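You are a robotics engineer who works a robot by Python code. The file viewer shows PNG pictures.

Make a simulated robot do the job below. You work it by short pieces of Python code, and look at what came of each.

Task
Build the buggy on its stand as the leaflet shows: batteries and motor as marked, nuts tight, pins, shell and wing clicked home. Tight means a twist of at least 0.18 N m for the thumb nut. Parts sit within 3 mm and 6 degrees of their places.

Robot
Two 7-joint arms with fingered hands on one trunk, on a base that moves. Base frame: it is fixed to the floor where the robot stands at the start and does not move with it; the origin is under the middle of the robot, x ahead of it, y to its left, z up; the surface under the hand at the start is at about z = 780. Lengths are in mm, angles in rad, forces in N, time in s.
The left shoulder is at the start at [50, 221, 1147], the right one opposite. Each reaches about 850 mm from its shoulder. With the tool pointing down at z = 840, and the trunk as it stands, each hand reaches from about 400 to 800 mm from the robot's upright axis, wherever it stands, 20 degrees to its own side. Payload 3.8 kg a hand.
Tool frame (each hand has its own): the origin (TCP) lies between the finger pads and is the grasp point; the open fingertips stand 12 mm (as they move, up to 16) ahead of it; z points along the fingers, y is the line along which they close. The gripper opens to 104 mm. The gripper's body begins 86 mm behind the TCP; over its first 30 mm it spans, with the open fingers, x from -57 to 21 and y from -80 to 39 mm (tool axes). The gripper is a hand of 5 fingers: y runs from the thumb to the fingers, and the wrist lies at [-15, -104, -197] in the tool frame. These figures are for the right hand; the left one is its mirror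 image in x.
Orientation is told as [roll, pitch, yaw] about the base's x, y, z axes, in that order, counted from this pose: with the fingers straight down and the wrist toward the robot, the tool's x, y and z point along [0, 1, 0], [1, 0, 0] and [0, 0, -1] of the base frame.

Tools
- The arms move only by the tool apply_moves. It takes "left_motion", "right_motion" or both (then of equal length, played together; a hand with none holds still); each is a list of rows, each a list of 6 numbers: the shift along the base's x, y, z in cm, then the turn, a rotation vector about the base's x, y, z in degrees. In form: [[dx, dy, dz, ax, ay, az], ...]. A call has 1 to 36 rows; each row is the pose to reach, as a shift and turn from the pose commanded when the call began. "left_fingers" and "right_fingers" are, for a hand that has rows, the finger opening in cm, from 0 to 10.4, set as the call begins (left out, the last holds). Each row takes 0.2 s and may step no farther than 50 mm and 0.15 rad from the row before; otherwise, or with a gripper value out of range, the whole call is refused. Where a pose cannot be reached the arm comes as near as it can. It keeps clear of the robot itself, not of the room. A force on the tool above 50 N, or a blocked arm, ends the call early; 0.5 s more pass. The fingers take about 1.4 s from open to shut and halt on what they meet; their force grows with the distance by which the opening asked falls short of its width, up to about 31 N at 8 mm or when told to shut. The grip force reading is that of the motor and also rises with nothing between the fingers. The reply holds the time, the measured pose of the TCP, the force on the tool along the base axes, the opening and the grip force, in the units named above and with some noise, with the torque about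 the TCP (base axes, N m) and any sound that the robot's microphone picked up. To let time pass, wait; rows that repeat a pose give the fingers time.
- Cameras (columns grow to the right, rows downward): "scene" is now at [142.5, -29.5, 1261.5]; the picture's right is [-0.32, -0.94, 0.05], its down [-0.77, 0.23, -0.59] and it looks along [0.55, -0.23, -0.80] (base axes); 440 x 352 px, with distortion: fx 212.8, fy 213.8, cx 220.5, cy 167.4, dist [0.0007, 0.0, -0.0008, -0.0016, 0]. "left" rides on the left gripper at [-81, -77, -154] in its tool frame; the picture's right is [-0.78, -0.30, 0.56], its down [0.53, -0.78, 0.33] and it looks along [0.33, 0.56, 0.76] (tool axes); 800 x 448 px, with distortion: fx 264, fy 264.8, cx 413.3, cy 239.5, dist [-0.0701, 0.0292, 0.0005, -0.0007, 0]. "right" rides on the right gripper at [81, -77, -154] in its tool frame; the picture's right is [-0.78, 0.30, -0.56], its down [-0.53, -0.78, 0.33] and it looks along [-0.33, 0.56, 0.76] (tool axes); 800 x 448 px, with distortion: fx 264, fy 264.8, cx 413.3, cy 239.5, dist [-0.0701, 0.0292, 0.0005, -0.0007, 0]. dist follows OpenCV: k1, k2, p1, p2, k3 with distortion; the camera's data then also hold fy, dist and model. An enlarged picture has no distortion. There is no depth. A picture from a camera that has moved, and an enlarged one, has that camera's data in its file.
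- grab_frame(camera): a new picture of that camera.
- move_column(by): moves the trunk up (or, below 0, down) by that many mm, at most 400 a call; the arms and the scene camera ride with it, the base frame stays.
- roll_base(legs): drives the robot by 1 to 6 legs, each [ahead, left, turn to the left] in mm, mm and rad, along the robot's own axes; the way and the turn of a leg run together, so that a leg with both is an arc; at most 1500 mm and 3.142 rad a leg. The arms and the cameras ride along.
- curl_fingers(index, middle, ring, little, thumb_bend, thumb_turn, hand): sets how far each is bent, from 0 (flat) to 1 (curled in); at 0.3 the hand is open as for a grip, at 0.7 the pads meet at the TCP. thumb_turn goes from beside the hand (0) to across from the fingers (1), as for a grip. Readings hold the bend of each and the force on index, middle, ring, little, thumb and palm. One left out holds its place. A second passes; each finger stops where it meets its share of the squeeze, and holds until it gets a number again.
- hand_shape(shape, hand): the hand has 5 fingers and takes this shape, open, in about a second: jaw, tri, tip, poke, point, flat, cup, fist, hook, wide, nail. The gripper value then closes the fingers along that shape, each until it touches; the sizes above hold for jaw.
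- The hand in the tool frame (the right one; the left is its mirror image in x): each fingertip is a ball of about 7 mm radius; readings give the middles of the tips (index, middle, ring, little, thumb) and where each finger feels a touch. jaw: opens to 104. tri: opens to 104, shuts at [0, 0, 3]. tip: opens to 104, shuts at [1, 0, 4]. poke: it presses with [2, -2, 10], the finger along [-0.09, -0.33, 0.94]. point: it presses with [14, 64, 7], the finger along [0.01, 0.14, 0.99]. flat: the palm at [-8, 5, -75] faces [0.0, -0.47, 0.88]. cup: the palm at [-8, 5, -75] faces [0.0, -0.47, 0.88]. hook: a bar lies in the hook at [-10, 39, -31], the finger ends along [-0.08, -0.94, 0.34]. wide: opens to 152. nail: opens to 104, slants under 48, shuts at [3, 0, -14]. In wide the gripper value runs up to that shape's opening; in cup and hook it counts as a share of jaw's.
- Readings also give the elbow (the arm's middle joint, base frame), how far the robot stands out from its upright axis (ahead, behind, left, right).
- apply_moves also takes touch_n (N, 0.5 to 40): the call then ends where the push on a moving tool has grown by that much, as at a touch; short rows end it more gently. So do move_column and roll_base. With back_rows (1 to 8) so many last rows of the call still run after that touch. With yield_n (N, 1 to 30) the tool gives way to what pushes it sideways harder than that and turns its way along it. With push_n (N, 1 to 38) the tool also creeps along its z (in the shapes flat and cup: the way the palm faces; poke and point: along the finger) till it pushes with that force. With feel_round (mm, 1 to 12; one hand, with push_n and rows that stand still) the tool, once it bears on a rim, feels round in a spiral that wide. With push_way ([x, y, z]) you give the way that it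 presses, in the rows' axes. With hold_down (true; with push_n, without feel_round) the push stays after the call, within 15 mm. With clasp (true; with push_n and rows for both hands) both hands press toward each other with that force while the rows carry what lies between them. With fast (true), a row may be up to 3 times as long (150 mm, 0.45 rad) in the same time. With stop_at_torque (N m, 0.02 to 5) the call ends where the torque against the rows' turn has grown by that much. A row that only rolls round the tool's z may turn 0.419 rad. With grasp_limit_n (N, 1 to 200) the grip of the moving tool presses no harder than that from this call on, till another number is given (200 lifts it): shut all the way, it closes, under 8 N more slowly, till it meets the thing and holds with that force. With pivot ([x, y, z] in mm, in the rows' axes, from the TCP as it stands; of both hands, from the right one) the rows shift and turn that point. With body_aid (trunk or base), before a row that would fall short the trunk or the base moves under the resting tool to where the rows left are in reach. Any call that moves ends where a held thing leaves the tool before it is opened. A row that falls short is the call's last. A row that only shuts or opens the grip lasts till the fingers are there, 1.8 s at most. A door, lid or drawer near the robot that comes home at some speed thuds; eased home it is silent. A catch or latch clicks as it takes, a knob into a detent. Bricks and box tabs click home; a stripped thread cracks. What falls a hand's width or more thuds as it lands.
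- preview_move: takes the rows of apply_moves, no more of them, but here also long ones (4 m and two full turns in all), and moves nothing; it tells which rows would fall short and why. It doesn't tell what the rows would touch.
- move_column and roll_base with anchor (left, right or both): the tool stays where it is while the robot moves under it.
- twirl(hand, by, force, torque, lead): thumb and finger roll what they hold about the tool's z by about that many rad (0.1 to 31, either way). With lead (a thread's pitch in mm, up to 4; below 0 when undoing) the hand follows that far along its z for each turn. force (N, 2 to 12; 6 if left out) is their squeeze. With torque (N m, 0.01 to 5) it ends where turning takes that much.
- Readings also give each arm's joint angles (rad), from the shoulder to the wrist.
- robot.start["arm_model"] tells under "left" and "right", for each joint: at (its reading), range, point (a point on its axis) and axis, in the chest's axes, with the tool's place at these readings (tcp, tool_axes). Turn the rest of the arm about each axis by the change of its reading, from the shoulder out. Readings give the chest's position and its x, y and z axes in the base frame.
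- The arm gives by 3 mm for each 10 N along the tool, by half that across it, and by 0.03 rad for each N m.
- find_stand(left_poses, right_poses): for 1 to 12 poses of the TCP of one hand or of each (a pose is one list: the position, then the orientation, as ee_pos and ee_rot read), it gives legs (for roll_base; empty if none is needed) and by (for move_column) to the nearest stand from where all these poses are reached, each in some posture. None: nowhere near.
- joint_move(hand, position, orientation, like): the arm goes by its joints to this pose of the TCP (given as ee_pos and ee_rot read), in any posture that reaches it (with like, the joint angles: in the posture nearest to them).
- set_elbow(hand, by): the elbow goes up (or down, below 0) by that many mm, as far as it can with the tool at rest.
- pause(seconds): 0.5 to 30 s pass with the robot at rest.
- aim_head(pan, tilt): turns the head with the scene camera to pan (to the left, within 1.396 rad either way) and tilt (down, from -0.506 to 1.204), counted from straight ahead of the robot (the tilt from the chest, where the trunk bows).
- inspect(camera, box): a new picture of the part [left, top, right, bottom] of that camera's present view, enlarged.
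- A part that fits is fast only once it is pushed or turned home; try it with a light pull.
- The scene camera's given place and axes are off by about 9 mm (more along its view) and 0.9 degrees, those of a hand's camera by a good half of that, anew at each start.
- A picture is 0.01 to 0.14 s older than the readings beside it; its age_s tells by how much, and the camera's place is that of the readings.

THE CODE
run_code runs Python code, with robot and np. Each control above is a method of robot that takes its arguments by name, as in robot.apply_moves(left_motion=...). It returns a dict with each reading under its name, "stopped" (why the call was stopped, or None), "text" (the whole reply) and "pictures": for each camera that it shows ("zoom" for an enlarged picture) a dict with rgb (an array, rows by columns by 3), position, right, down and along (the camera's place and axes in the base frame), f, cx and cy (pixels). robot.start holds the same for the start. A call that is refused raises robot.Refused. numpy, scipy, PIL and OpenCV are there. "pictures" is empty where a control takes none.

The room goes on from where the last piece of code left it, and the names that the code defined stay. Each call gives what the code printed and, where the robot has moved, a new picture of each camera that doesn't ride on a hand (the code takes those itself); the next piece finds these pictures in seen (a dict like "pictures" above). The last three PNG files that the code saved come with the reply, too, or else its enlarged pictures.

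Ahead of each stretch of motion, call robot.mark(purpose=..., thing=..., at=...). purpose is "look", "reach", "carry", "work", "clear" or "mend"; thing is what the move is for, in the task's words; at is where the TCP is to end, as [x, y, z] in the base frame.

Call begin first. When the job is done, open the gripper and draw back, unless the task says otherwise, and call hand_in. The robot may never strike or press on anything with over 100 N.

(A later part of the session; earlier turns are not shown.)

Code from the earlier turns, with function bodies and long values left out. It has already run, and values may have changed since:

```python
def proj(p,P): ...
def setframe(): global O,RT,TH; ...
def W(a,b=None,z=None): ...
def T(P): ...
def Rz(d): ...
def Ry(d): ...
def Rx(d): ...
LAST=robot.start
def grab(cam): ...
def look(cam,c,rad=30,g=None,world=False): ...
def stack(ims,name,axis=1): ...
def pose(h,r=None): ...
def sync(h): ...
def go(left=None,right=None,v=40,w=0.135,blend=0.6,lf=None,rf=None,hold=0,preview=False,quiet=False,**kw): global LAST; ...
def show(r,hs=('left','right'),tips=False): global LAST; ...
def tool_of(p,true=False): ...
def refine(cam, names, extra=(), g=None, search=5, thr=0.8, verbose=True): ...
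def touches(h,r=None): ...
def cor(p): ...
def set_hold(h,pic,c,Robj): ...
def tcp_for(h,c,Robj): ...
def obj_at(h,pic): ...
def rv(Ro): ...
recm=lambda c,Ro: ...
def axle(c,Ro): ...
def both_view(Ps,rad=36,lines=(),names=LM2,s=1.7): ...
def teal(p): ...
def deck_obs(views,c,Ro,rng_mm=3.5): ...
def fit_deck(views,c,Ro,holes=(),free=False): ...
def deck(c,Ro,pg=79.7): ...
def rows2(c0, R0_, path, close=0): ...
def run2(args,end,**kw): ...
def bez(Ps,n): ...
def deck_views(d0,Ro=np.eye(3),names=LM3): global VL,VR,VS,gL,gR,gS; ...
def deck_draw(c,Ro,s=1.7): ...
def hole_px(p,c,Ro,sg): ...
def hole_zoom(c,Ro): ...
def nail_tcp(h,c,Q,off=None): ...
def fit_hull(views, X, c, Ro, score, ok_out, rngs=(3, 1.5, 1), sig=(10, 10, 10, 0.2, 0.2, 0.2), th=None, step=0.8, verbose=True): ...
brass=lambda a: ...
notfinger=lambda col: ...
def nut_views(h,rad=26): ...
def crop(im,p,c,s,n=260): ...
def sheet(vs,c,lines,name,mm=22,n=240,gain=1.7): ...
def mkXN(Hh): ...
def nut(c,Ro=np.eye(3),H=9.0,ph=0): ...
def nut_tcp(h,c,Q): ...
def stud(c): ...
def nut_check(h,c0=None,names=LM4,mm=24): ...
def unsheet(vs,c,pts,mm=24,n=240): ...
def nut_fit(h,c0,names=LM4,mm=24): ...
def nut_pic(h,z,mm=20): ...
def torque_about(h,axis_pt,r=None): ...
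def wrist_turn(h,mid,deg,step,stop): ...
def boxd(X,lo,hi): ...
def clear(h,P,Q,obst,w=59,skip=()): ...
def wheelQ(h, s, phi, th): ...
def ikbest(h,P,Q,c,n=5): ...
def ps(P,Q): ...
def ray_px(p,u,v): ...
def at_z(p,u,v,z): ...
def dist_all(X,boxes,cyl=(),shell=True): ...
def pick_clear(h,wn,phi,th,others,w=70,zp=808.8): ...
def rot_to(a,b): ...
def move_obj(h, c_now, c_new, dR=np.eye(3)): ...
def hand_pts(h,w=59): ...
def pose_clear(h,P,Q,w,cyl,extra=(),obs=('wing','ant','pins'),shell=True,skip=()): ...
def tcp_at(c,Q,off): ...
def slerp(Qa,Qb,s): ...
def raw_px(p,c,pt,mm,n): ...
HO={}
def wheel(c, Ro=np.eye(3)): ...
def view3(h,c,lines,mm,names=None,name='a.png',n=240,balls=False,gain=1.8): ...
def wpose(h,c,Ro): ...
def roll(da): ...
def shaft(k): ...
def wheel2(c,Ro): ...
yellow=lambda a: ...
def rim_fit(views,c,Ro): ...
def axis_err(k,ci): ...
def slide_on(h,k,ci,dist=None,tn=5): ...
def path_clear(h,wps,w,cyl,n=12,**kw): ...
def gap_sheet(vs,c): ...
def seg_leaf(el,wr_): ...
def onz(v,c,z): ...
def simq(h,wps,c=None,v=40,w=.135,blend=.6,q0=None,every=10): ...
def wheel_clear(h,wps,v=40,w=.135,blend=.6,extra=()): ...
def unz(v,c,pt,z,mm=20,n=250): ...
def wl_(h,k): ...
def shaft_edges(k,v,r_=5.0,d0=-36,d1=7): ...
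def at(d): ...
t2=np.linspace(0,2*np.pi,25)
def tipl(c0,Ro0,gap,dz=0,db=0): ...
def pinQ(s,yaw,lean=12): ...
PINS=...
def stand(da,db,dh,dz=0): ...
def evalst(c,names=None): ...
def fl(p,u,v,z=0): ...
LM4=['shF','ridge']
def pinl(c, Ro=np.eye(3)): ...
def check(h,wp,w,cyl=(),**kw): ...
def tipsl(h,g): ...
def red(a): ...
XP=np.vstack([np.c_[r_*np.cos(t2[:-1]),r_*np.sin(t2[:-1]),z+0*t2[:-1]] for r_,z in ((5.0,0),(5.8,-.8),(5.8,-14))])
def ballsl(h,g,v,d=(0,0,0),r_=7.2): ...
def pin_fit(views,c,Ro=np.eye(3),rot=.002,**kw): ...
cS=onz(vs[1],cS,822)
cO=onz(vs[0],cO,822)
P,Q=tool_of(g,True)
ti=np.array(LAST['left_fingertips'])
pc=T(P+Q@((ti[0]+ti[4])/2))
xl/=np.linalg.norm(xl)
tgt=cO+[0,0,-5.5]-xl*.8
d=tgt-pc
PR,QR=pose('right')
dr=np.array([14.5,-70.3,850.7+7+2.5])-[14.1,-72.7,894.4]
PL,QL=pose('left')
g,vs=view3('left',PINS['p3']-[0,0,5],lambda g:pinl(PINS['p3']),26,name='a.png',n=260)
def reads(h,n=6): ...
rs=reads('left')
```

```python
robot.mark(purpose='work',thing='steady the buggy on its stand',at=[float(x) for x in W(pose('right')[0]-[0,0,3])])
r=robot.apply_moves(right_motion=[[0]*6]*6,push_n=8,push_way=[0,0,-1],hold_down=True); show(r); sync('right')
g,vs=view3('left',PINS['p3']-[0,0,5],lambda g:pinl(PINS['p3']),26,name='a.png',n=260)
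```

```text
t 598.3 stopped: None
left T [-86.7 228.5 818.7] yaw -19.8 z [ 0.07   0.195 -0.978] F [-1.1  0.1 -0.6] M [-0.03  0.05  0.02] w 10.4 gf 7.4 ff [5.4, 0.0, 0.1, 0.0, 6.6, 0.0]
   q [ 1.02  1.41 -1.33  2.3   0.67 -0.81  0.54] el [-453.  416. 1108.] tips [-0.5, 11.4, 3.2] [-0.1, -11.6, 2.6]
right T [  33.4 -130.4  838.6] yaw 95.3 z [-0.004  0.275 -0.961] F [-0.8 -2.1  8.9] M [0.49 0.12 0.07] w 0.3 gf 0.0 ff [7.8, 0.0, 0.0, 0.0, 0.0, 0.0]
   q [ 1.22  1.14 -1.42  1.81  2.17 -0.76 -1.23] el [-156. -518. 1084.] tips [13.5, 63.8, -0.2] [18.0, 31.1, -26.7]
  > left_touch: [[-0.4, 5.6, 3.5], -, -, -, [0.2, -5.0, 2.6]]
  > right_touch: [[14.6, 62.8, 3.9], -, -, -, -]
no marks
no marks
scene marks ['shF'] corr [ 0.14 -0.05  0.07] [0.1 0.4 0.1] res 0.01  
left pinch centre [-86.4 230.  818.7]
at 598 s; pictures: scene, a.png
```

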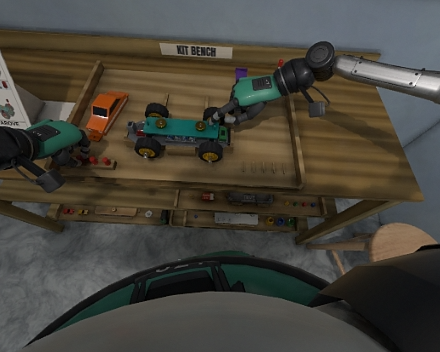

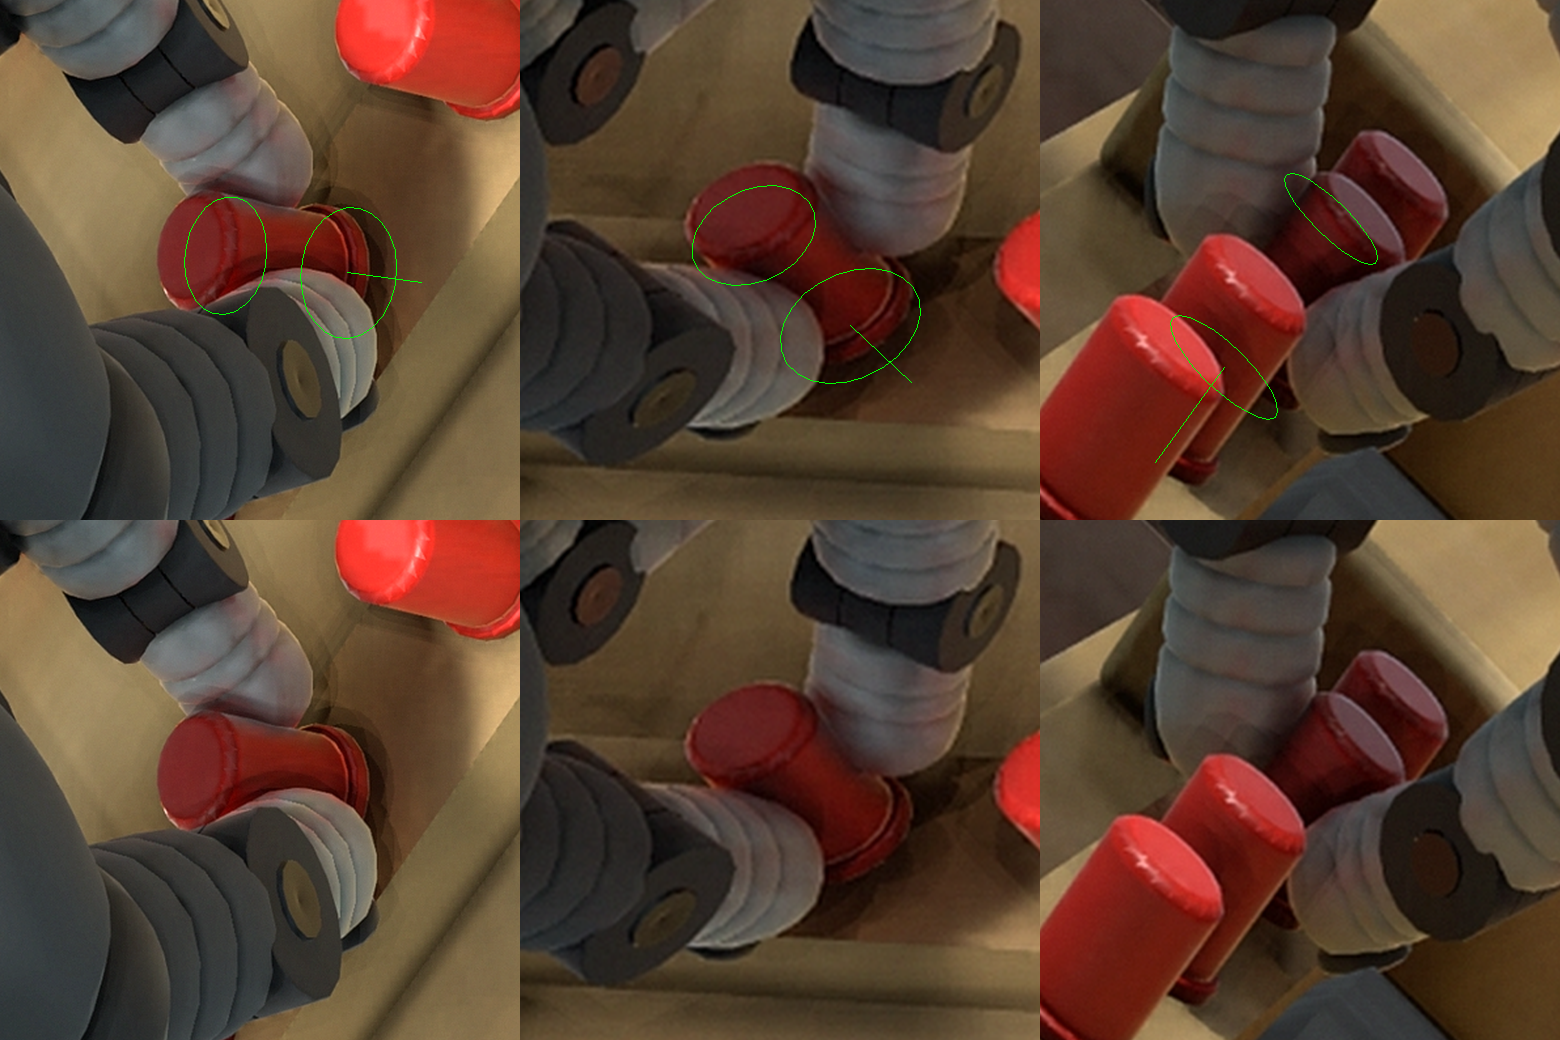

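```python
set_hold('left',g,np.array([-85.3,230.8,825.]),Rz(70))
PL,QL=pose('left'); Pe,Qe=tcp_for('left',HO['RN']+[-3,0,37],np.eye(3)); print(Pe)
wl=[(PL+[0,0,14],QL,7),(PL+[0,-2,40],QL,20),((-86,170,866),slerp(QL,Qe,.5)),((-84,100,870),Qe),(Pe+[-2,1,2],Qe,15),(Pe,Qe,5)]
if check('left',wl,11):
    robot.mark(purpose='carry',thing='first pin to the rear near axle end',at=[float(x) for x in W(Pe)])
    r=go(left=wl,blend=.45); show(r,['right']); print(touches('left'))
    def pl_(k):
        def f(g):
            c,Ro=obj_at('left',g); print('pin top',c.round(1),Ro[:,2].round(3)); return pinl(c,Ro)+shaft(k)
        return f
    g,vs=view3('left',HO['RN']+[-2,0,17],pl_('RN'),26,name='a.png',n=280)
```

```text
in hand [ 2.12  0.65 -3.  ]
[-75.88152506  76.0824164  867.22111819]
left err 0.0 margin 0.16 [ 1.02  1.   -1.08  2.1   1.58 -1.08 -0.96] [-359.  386. 1048.] [(-2.8, 0), (1.3, 0), (25.1, 1), (12.7, 0), (7.6, 5), (4.9, 5)]
t 602.0 stopped: None
left T [-77.3  77.7 867. ] yaw -89.8 z [ 0.207 -0.002 -0.978] F [-0.1 -1.1  0.7] M [ 0.02 -0.02 -0.02] w 9.2 gf 6.8 ff [5.0, 0.1, 0.0, 0.1, 5.2, 0.0]
   q [ 1.23  1.05 -1.32  2.1   1.66 -0.97 -0.96] el [-353.  396. 1078.] tips [-0.3, 12.1, 3.8] [-1.3, -9.6, 1.7]
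  > left_touch: [[-0.3, 6.7, 4.0], -, -, -, [-0.4, -3.8, 2.5]]
  > right_touch: [[13.4, 60.5, 4.1], -, -, -, -]
t 602.0 stopped: None
right T [  33.4 -128.9  838.9] yaw 95.2 z [-0.003  0.275 -0.961] F [-0.3  0.   8.1] M [0.49 0.14 0.07] w 96.1 gf 0.1 ff [8.3, 0.0, 0.0, 0.0, 0.1, 0.0]
   q [ 1.22  1.14 -1.42  1.81  2.17 -0.76 -1.23] el [-157. -516. 1088.] tips [14.0, 62.3, -0.3] [18.0, 31.1, -26.7]
  > left_touch: [[-0.3, 6.7, 4.0], -, -, -, [-0.4, -3.8, 2.5]]
  > right_touch: [[13.4, 60.5, 4.1], -, -, -, -]
[[-0.3, 6.7, 4.0], None, None, None, [-0.4, -3.8, 2.5]]
no marks
no marks
scene marks ['shF', 'ridge'] corr [ 0.17  0.01 -0.02] [-0.   0.4  0.2] res 0.0  
left pinch centre [-78.3  76.9 865.5]
pin top [-76.7  77.5 871.7] [0.001 0.    1.   ]
at 602 s; pictures: scene, a.png
```

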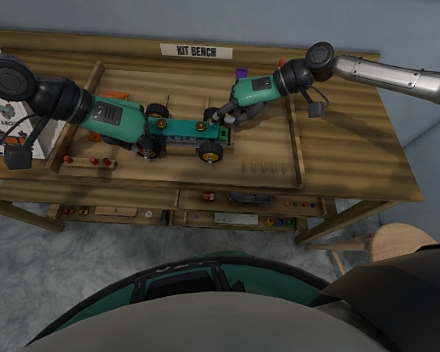

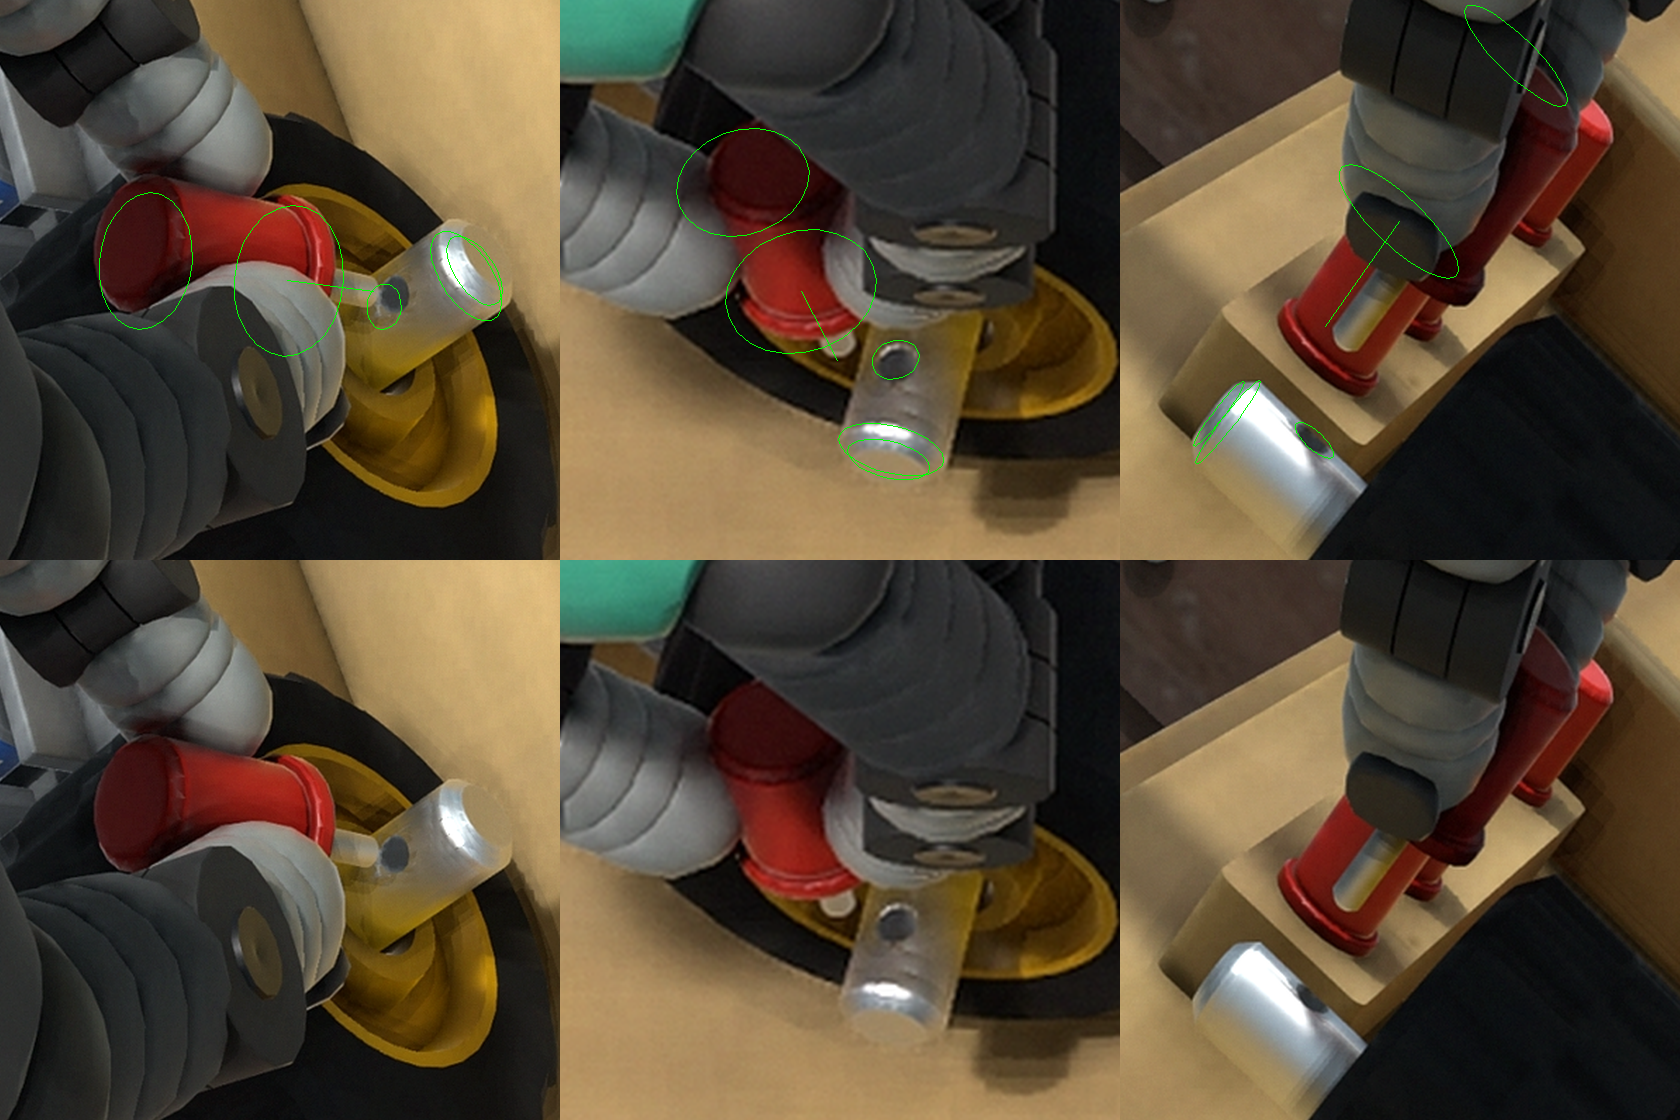

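```python
def spx(p,i,c,X,mm,n):
    q=cor(p); k=q['f']/((W(c)-q['position'])@q['along']); s=n/mm/k; u0,v0=(proj(q,W(c))[0]*s).astype(int)
    return (proj(q,W(X))[0]+.5)*s-.5-[u0-n-i*2*n,v0-n]
def rel(vs,c,ref,refpx,pts,mm,n):
    # triangulate after shifting each view so that ref lies where it is seen
    pp=[None if pt is None else (np.array(pt)+(spx(p,i,c,ref,mm,n)-np.array(rp) if rp is not None else 0)) for i,(p,rp,pt) in enumerate(zip(vs,refpx,pts))]
    return unsheet(vs,c,pp,mm,n)
cc=HO['RN']+[-2,0,17]; hp=[(393,297),(895,360),(1312,438)]
tip=rel(vs,cc,HO['RN'],hp,[(371,293),(837,346),(1344,343)],26,280)
top=rel(vs,cc,HO['RN'],hp,[(140,245),(763,170),None],26,280)
print('tip-hole',(tip-HO['RN']).round(2),'axis',(top-tip).round(2))
for i,v in enumerate(vs): sheet([v],HO['RN']+[-3,1,7],[],'abc'[i]+'.png',11,300,2.0)
```

```text
[-74.68  77.86 841.55] res px [[-0.1, 2.9], [2.1, -2.7], [-3.9, -2.3]]
[-75.15  76.09 871.54] res px [[-0.5, 0.3], [0.1, 0.6]]
tip-hole [-3.24  2.42  7.95] axis [-0.47 -1.77 29.99]
at 602 s; pictures: a.png, b.png, c.png
```

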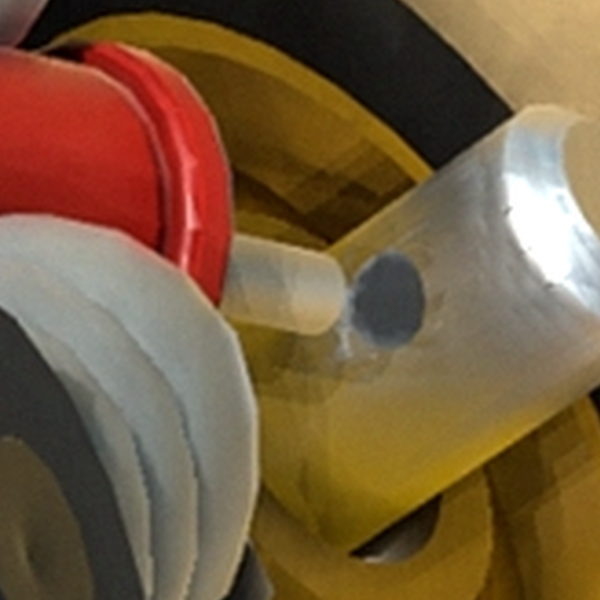

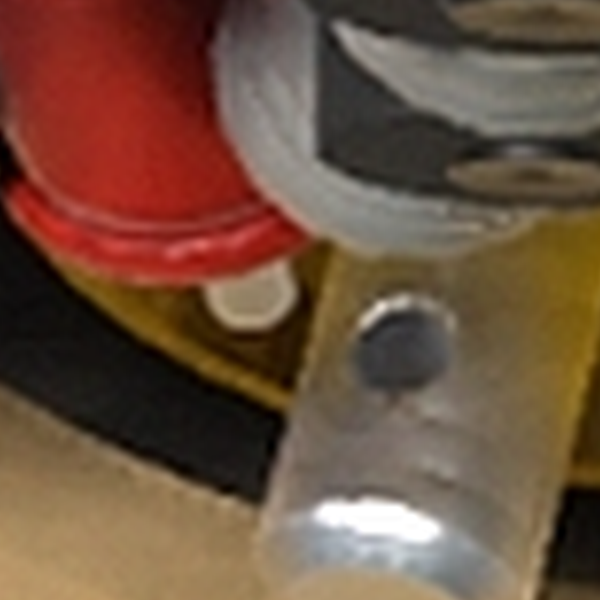

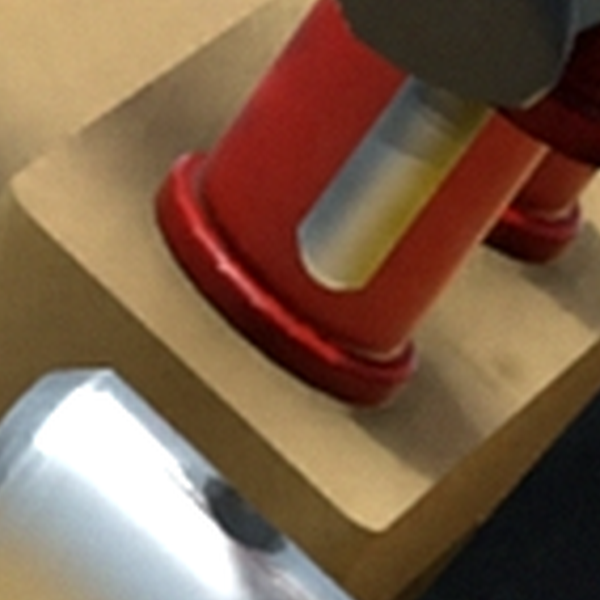

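```python
def rel1(vs,c,ref,refpx,pts,mm,n):
    off=lambda L:[None if p is None else (p[0]+i*2*n,p[1]) for i,p in enumerate(L)]
    return rel(vs,c,ref,off(refpx),off(pts),mm,n)
tip=rel1(vs,HO['RN']+[-3,1,7],HO['RN'],[(384,300),(404,346),(246,513)],[(316,293),(251,295),(333,258)],11,300); print(tip-HO['RN'])
dR=Rx(-3)@Ry(.5)
Pn,Qn=move_obj('left',tip,HO['RN']+[0,0,2],dR); PL,QL=pose('left')
r=go(left=[(Pn+[0,0,2],Qn,3),(Pn,Qn,1.5)],blend=.3,hold=1); print(touches('left'))
def tipview(k,dz=3,mm=9,n=270,gain=2.0,name='a.png',cams=('left','scene','right')):
    vs=[]
    for cam in cams:
        g_=refine(cam,LM4,verbose=False) if cam=='scene' else grab(cam); v=look(cam,HO[k]+[0,0,10],24,g_)
        if v: vs.append(v)
    c=HO[k]+[0,0,dz]; sheet(vs,c,[],name,mm,n,gain); return vs,c
vs,cc=tipview('RN')
```

```text
[-74.55  77.89 842.02] res px [[-0.2, 5.6], [5.1, -1.8], [-3.9, -4.4]]
[-3.11461775  2.46026109  8.41517161]
t 603.7 stopped: None
left T [-74.1  75.5 861.8] yaw -89.9 z [ 0.198 -0.049 -0.979] F [-1.  -0.1 -0.2] M [ 0.    0.   -0.03] w 7.3 gf 7.8 ff [5.3, 0.0, 0.0, 0.1, 5.5, 0.0]
   q [ 1.23  1.05 -1.34  2.07  1.74 -0.93 -1.03] el [-352.  398. 1081.] tips [-1.9, 11.4, 4.2] [-1.7, -9.6, 2.8]
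  > left_touch: [[-0.1, 5.3, 4.5], -, -, -, [0.0, -4.4, 2.5]]
  > right_touch: [[14.4, 62.3, 5.1], -, -, -, -]
[[-0.1, 5.3, 4.5], None, None, None, [0.0, -4.4, 2.5]]
at 604 s; pictures: scene, a.png
```

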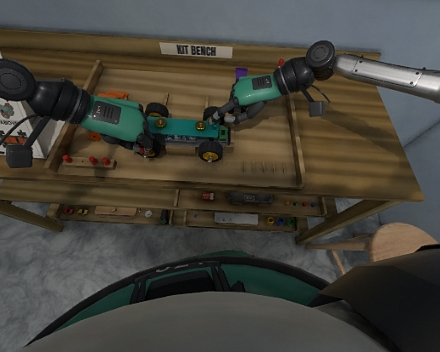

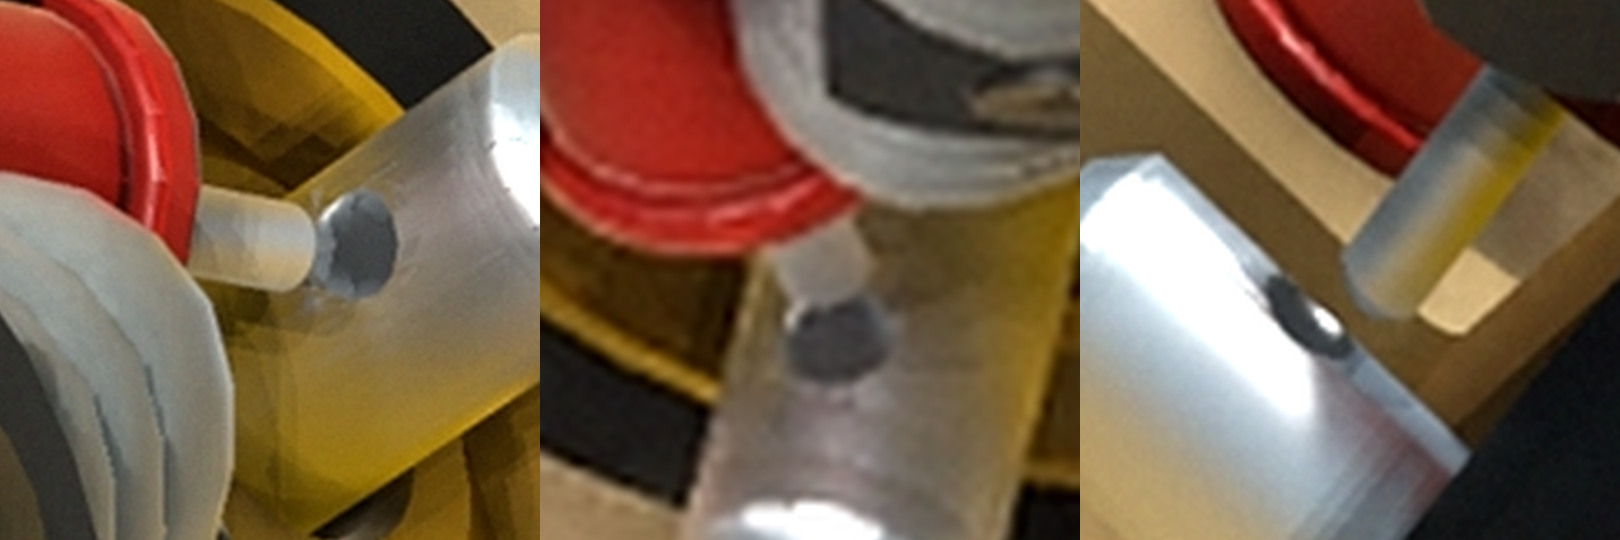

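```python
tip=rel(vs,cc,HO['RN'],[(355,246),(838,337),(1310,316)],[(284,247),(824,262),(1384,281)],9,270); print(tip-HO['RN'])
```

```text
[-70.28  75.38 836.25] res px [[-5.4, 3.9], [1.2, 3.8], [-2.7, -1.1]]
[ 1.1558015  -0.05340558  2.64864307]
at 604 s; pictures: none, as the robot has not moved
```

```python
PL,QL=pose('left')
r=go(left=[(PL+[-1.15,0,-.6],QL,1),(PL+[-1.15,0,-5],QL,1.5),(PL+[-1.15,0,-15],QL,2)],touch_n=2.5,blend=.2); print(touches('left'),pose('left')[0]-PL)
vs,cc=tipview('RN',dz=4,mm=14)
```

```text
t 605.7 stopped: stopped in row 8 (left hand): the force on the tool changed by as much as was asked; the commanded pose now lies on the row's line, as far along as the tool got
left T [-74.5  77.1 855. ] yaw -89.9 z [ 0.198 -0.049 -0.979] F [-0.   0.4 -0.6] M [-0.01  0.04 -0.02] w 8.3 gf 10.1 ff [9.0, 0.0, 0.0, 0.1, 9.8, 0.0]
   q [ 1.22  1.05 -1.35  2.07  1.73 -0.92 -1.04] el [-350.  397. 1081.] tips [-1.1, 9.7, 3.9] [0.1, -9.6, 2.2]
  > left_touch: [[0.3, 6.6, 4.5], -, -, -, [-0.6, -4.8, 3.2]]
  > right_touch: [[14.3, 61.5, 4.2], -, -, -, -]
  > stopped in row 8 (left hand): the force on the tool changed by as much as was asked; the commanded pose now lies on the row's line, as far along as the tool got
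[[0.3, 6.6, 4.5], None, None, None, [-0.6, -4.8, 3.2]] [-1.98059877  2.11273787 -5.87680411]
at 606 s; pictures: scene, a.png
```

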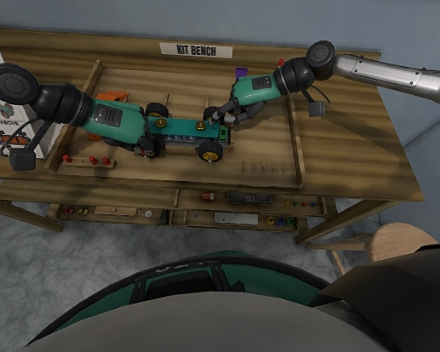

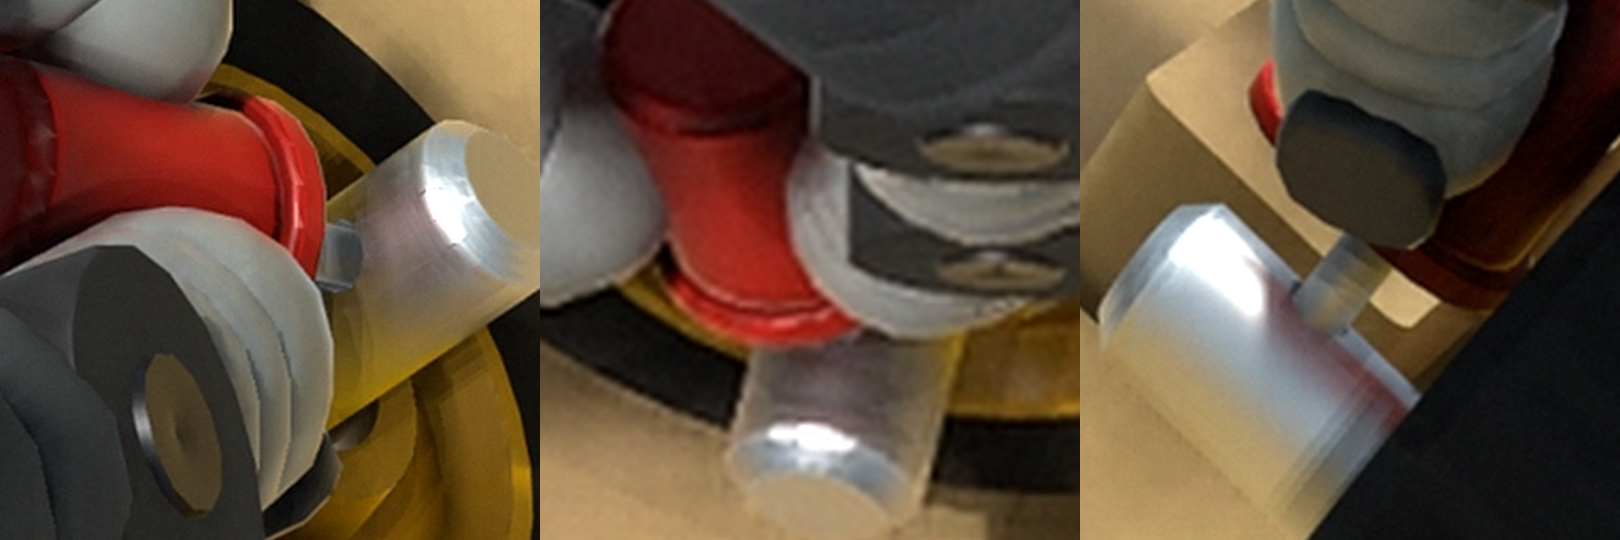

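```python
PL,QL=pose('left')
robot.mark(purpose='work',thing='press the rear near pin home',at=[float(x) for x in W(PL-[0,0,9])])
r=go(left=[(PL+[0,0,-12],QL,1.5)],touch_n=9,blend=.2); print(touches('left'),pose('left')[0]-PL); show(r,['right'])
vs,cc=tipview('RN',dz=4,mm=18)
```

```text
t 607.9 stopped: stopped in row 9 (left hand): the force on the tool changed by as much as was asked; the commanded pose now lies on the row's line, as far along as the tool got
left T [-75.7  75.1 850.9] yaw -89.9 z [ 0.198 -0.049 -0.979] F [-0.8  0.6  1.5] M [-0.01  0.02  0.  ] w 7.3 gf 16.2 ff [13.9, 0.0, 0.0, 0.1, 14.7, 0.1]
   q [ 1.21  1.05 -1.35  2.06  1.72 -0.91 -1.04] el [-354.  396. 1072.] tips [-1.2, 9.9, 3.7] [0.1, -9.6, 2.2]
  > left_touch: [[-0.5, 5.7, 3.4], -, -, -, [1.0, -4.4, 3.2]]
  > right_touch: [[13.4, 60.8, 3.9], -, -, -, -]
  > stopped in row 9 (left hand): the force on the tool changed by as much as was asked; the commanded pose now lies on the row's line, as far along as the tool got
[[-0.5, 5.7, 3.4], None, None, None, [1.0, -4.4, 3.2]] [-1.13867221 -1.96046566 -4.1       ]
t 607.9 stopped: stopped in row 9 (left hand): the force on the tool changed by as much as was asked; the commanded pose now lies on the row's line, as far along as the tool got
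right T [  33.5 -129.1  838.9] yaw 95.1 z [-0.003  0.274 -0.962] F [0.5 0.9 8.5] M [ 0.44  0.14 -0.04] w 96.0 gf 0.0 ff [7.4, 0.0, 0.0, 0.0, 0.1, 0.0]
   q [ 1.22  1.14 -1.42  1.81  2.17 -0.76 -1.22] el [-159. -516. 1086.] tips [14.3, 62.6, 0.1] [18.0, 31.1, -26.7]
  > left_touch: [[-0.5, 5.7, 3.4], -, -, -, [1.0, -4.4, 3.2]]
  > right_touch: [[13.4, 60.8, 3.9], -, -, -, -]
  > stopped in row 9 (left hand): the force on the tool changed by as much as was asked; the commanded pose now lies on the row's line, as far along as the tool got
no marks
at 608 s; pictures: scene, a.png
```

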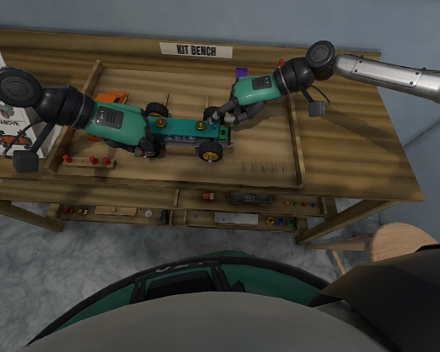

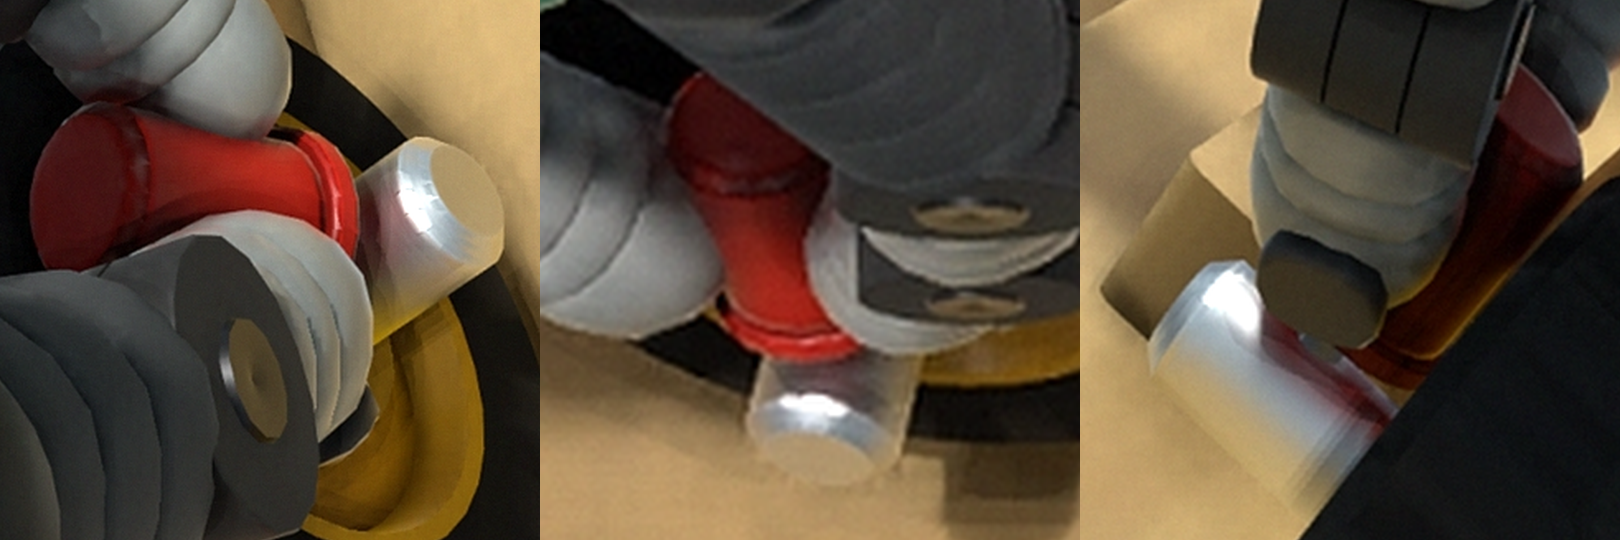

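```python
r=robot.apply_moves(right_motion=[[0]*6]*5,push_n=20,push_way=[0,0,-1],hold_down=True); show(r,['right']); sync('right')
PL,QL=pose('left')
r=go(left=[(PL+[0,0,-11],QL,1.2)],touch_n=17,blend=.2,grasp_limit_n=26); print(touches('left'),pose('left')[0]-PL); show(r,['right'])
vs,cc=tipview('RN',dz=4,mm=18)
```

```text
t 609.4 stopped: None
right T [  34.4 -129.7  835.9] yaw 95.0 z [-0.004  0.299 -0.954] F [-0.4 -2.9 18. ] M [1.18 0.36 0.14] w 0.0 gf 0.1 ff [18.2, 0.0, 0.0, 0.0, 0.0, 0.1]
   q [ 1.19  1.14 -1.41  1.79  2.21 -0.75 -1.27] el [-155. -516. 1081.] tips [14.1, 65.3, -1.2] [18.0, 31.1, -26.7]
  > left_touch: [[0.4, 5.5, 4.6], -, -, -, [1.4, -3.8, 3.0]]
  > right_touch: [[14.0, 62.9, 3.1], -, -, -, -]
t 611.9 stopped: None
left T [-76.   76.9 845.1] yaw -89.7 z [ 0.201 -0.051 -0.978] F [-3.4  0.8 12.2] M [0.02 0.01 0.01] w 4.7 gf 25.9 ff [24.6, 0.0, 0.1, 0.1, 26.4, 0.0]
   q [ 1.19  1.04 -1.35  2.06  1.71 -0.9  -1.05] el [-356.  394. 1075.] tips [-1.5, 9.0, 4.1] [0.4, -9.2, 2.7]
  > left_touch: [[-0.2, 5.6, 4.2], -, -, -, [2.0, -5.1, 3.3]]
  > right_touch: [[14.4, 62.2, 4.3], -, -, -, -]
  > heard: snap
[[-0.2, 5.6, 4.2], None, None, None, [2.0, -5.1, 3.3]] [  0.   0. -11.]
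t 611.9 stopped: None
right T [  33.  -128.6  835.2] yaw 95.0 z [-0.004  0.304 -0.953] F [-0.4 -1.8 19.7] M [1.2  0.4  0.07] w 0.0 gf 0.2 ff [19.5, 0.0, 0.0, 0.1, 0.0, 0.0]
   q [ 1.19  1.14 -1.4   1.79  2.22 -0.75 -1.27] el [-158. -517. 1081.] tips [13.9, 62.9, 0.1] [18.0, 31.1, -26.7]
  > left_touch: [[-0.2, 5.6, 4.2], -, -, -, [2.0, -5.1, 3.3]]
  > right_touch: [[14.4, 62.2, 4.3], -, -, -, -]
  > heard: snap
no marks
at 612 s; pictures: scene, a.png
```

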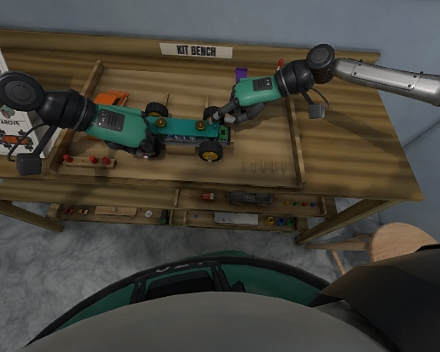

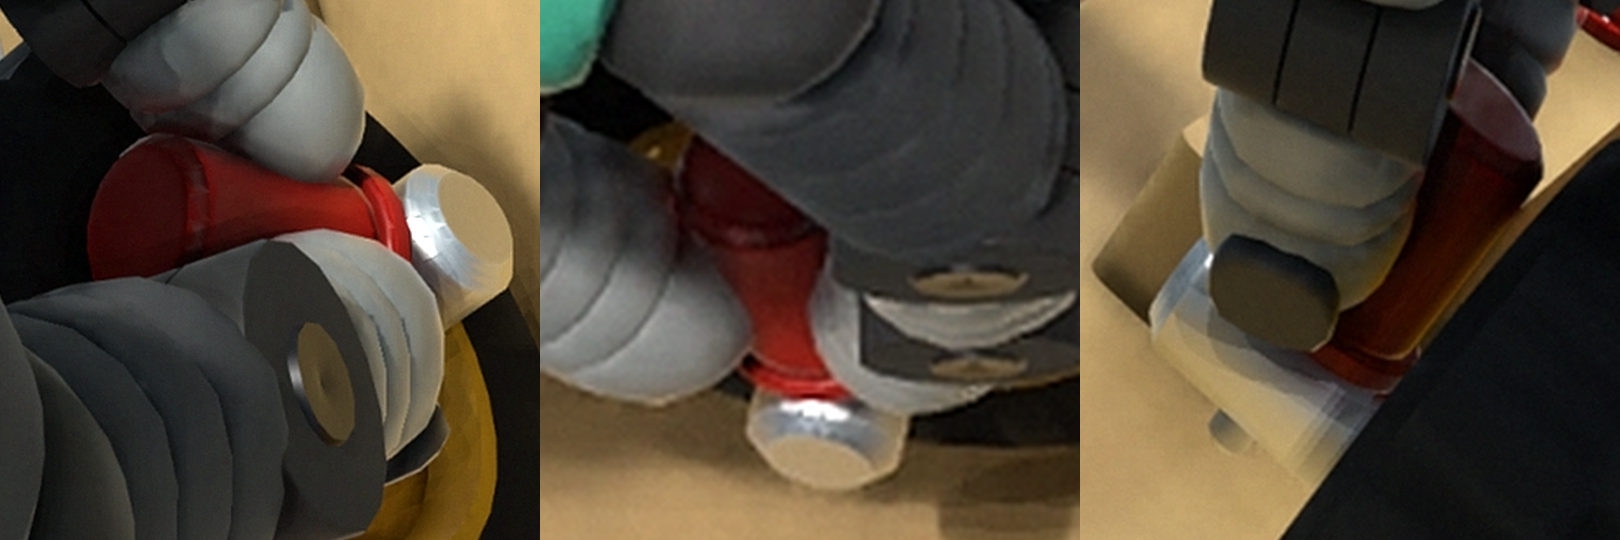

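```python
PL,QL=pose('left')
r=go(left=[(PL+[0.4,0,5.2],QL,2.5)],blend=.2,hold=2); print(touches('left'))
vs,cc=tipview('RN',dz=4,mm=18)
```

```text
t 613.1 stopped: None
left T [-76.4  76.  846.9] yaw -90.0 z [ 0.198 -0.053 -0.979] F [-3.8  0.9  4.5] M [0.01 0.01 0.01] w 4.6 gf 26.3 ff [24.5, 0.0, 0.1, 0.0, 24.9, 0.0]
   q [ 1.2   1.04 -1.35  2.05  1.71 -0.91 -1.05] el [-355.  393. 1073.] tips [-1.5, 9.0, 4.1] [0.4, -9.2, 2.7]
  > left_touch: [[-0.3, 6.4, 4.4], -, -, -, [1.1, -4.5, 2.0]]
  > right_touch: [[14.4, 61.9, 2.8], -, -, -, -]
[[-0.3, 6.4, 4.4], None, None, None, [1.1, -4.5, 2.0]]
no marks
at 613 s; pictures: scene, a.png
```

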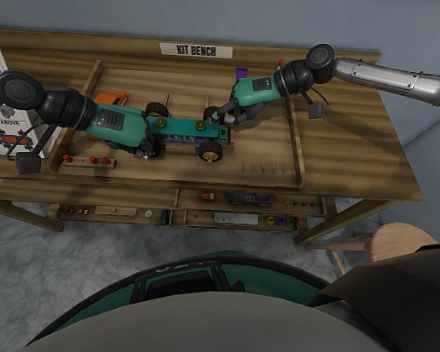

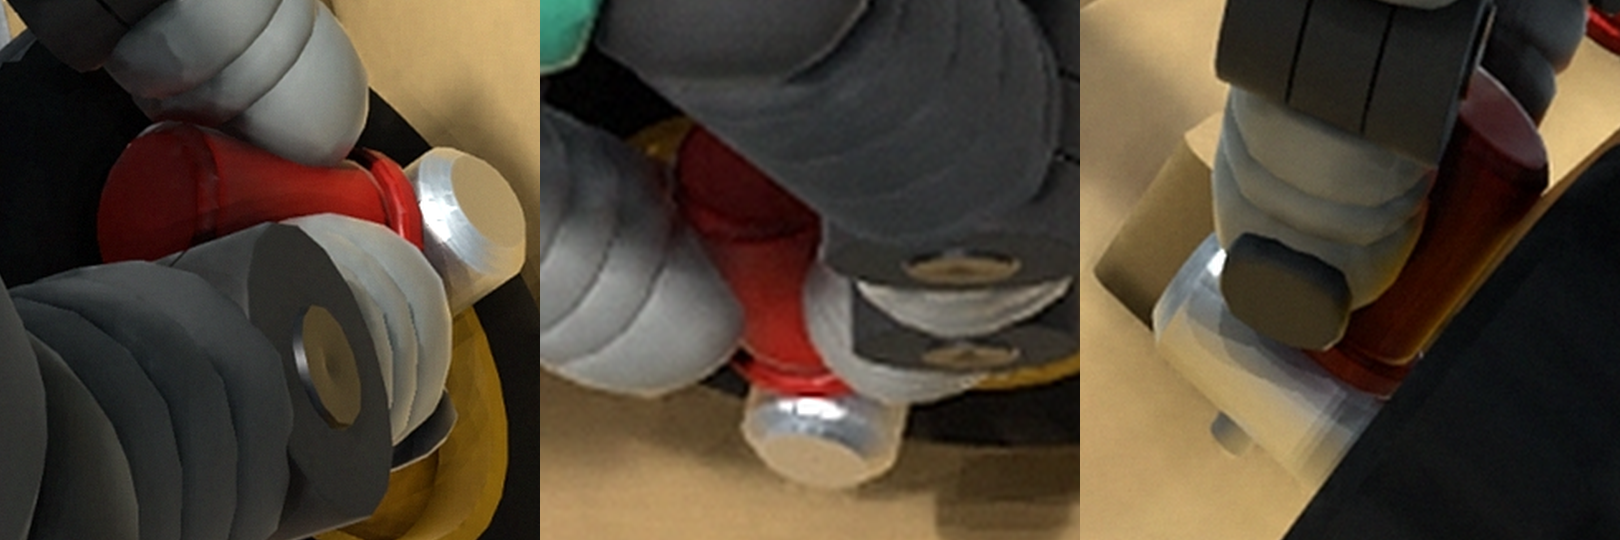

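```python
PL,QL=pose('left')
r=go(left=[(PL+[-.9,0,4.6],QL,2.5)],blend=.2,hold=2); print(touches('left'))
vs,cc=tipview('RN',dz=4,mm=18)
```

```text
t 614.3 stopped: None
left T [-76.   75.6 848.6] yaw -89.8 z [ 0.198 -0.051 -0.979] F [-2.2 -0.2 -2.9] M [-0.01  0.02  0.  ] w 4.0 gf 25.2 ff [23.0, 0.0, 0.0, 0.0, 22.0, 0.1]
   q [ 1.2   1.05 -1.34  2.06  1.72 -0.91 -1.04] el [-355.  395. 1075.] tips [-1.5, 9.0, 4.1] [-0.4, -9.0, 3.2]
  > left_touch: [[0.9, 6.4, 4.1], -, -, -, [0.6, -5.1, 3.0]]
  > right_touch: [[14.0, 61.5, 4.3], -, -, -, -]
[[0.9, 6.4, 4.1], None, None, None, [0.6, -5.1, 3.0]]
no marks
at 614 s; pictures: scene, a.png
```

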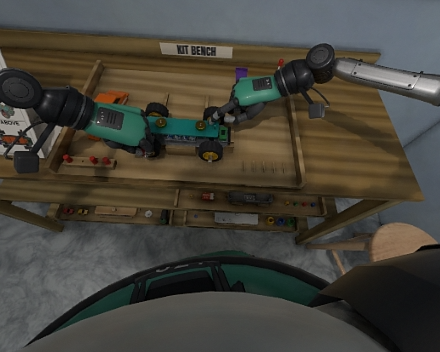

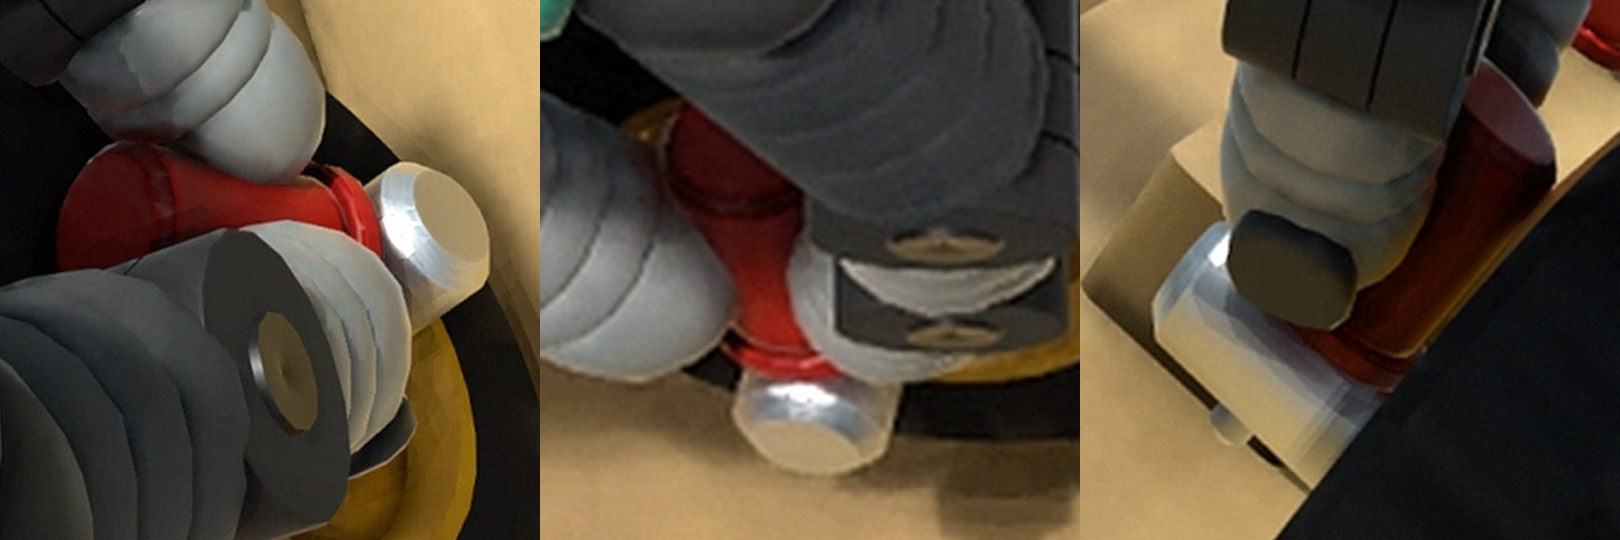

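```python
XP=np.vstack([np.c_[r_*np.cos(t2[:-1]),r_*np.sin(t2[:-1]),z+0*t2[:-1]] for r_,z in ((5.1,0),(5.85,-.8),(5.85,-8))])
OFFP=np.array([-.7,.4,3.3])
def pin_fit(views,c,Ro=np.eye(3),rot=.002,**kw): return fit_hull(views,XP,np.array(c,float),Ro,red,lambda col:True,rngs=(2.5,1.2,.8),sig=(2,2,2,rot,rot,1e-4),th=(.33,.22),step=.6,**kw)
def pin_meas(k,name='a.png'):
    g=grab('left'); v=look('left',PINS[k],26,g); c,_=pin_fit([v],PINS[k]); c=onz(v,c,822); P,Q=tool_of(g,True); pc=T(P+Q@OFFP); print('pin',c.round(2),'pinch',pc.round(2))
    gs=refine('scene',LM4,verbose=False); v2=look('scene',PINS[k],26,gs); v3=look('right',PINS[k],30)
    stack([sheet([x],PINS[k]+[0,0,5],pinl(c if x is v else PINS[k])+ballsl('left',g,x),None,28,260,1.8) for x in (v,v2,v3) if x],name,1); return g,c,pc
PL,QL=pose('left'); QP=pinQ(-1,0); Ph=tcp_at(PINS['p4']+[0,-.5,13],QP,OFFP)
robot.mark(purpose='clear',thing='rear near pin',at=[float(x) for x in W(PL+[-8,0,25])])
r=go(left=[(PL+[-.5,0,-1.5],QL,2)],lf=22,blend=.15,hold=1,quiet=True)
PL,QL=pose('left')
wl=[(PL+[-4,0,12],QL,10),((-86,100,870),slerp(QL,QP,.1),25),((-84,200,862),slerp(QL,QP,.8)),(Ph+[0,-2,10],QP,20),(Ph,QP,8)]
if check('left',wl,22):
    robot.mark(purpose='reach',thing='second pin',at=[float(x) for x in W(Ph)])
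    r=go(left=wl,blend=.45); g,c,pc=pin_meas('p4')
    vs,cc=tipview('RN',dz=8,mm=22,name='b.png',cams=('scene','right'))
```

```text
left err 0.0 margin 0.13 [ 0.81  1.39 -1.05  2.32  0.59 -1.06  0.83] [-456.  415. 1100.] [(4.6, 5), (8.6, 5), (9.2, 0), (14.4, 5), (8.5, 0)]
t 620.8 stopped: None
left T [-84.7 259.5 838.8] yaw -0.3 z [ 0.009  0.213 -0.977] F [-0.3  0.5 -0.3] M [0.03 0.02 0.  ] w 23.7 gf 0.0 ff [0.0, 0.0, 0.0, 0.1, 0.1, 0.0]
   q [ 1.02  1.4  -1.27  2.32  0.58 -1.04  0.86] el [-451.  417. 1108.] tips [0.0, 17.8, 4.2] [0.8, -18.2, 3.6]
  > right_touch: [[13.9, 61.8, 2.8], -, -, -, -]
fit [-85.85 258.31 823.61] axis [-0.  0.  1.] rot [-0. -0. -0.] n [49] rms 0.15
pin [-85.   259.52 822.  ] pinch [-83.28 260.14 834.42]
no marks
no marks
at 621 s; pictures: scene, a.png, b.png
```

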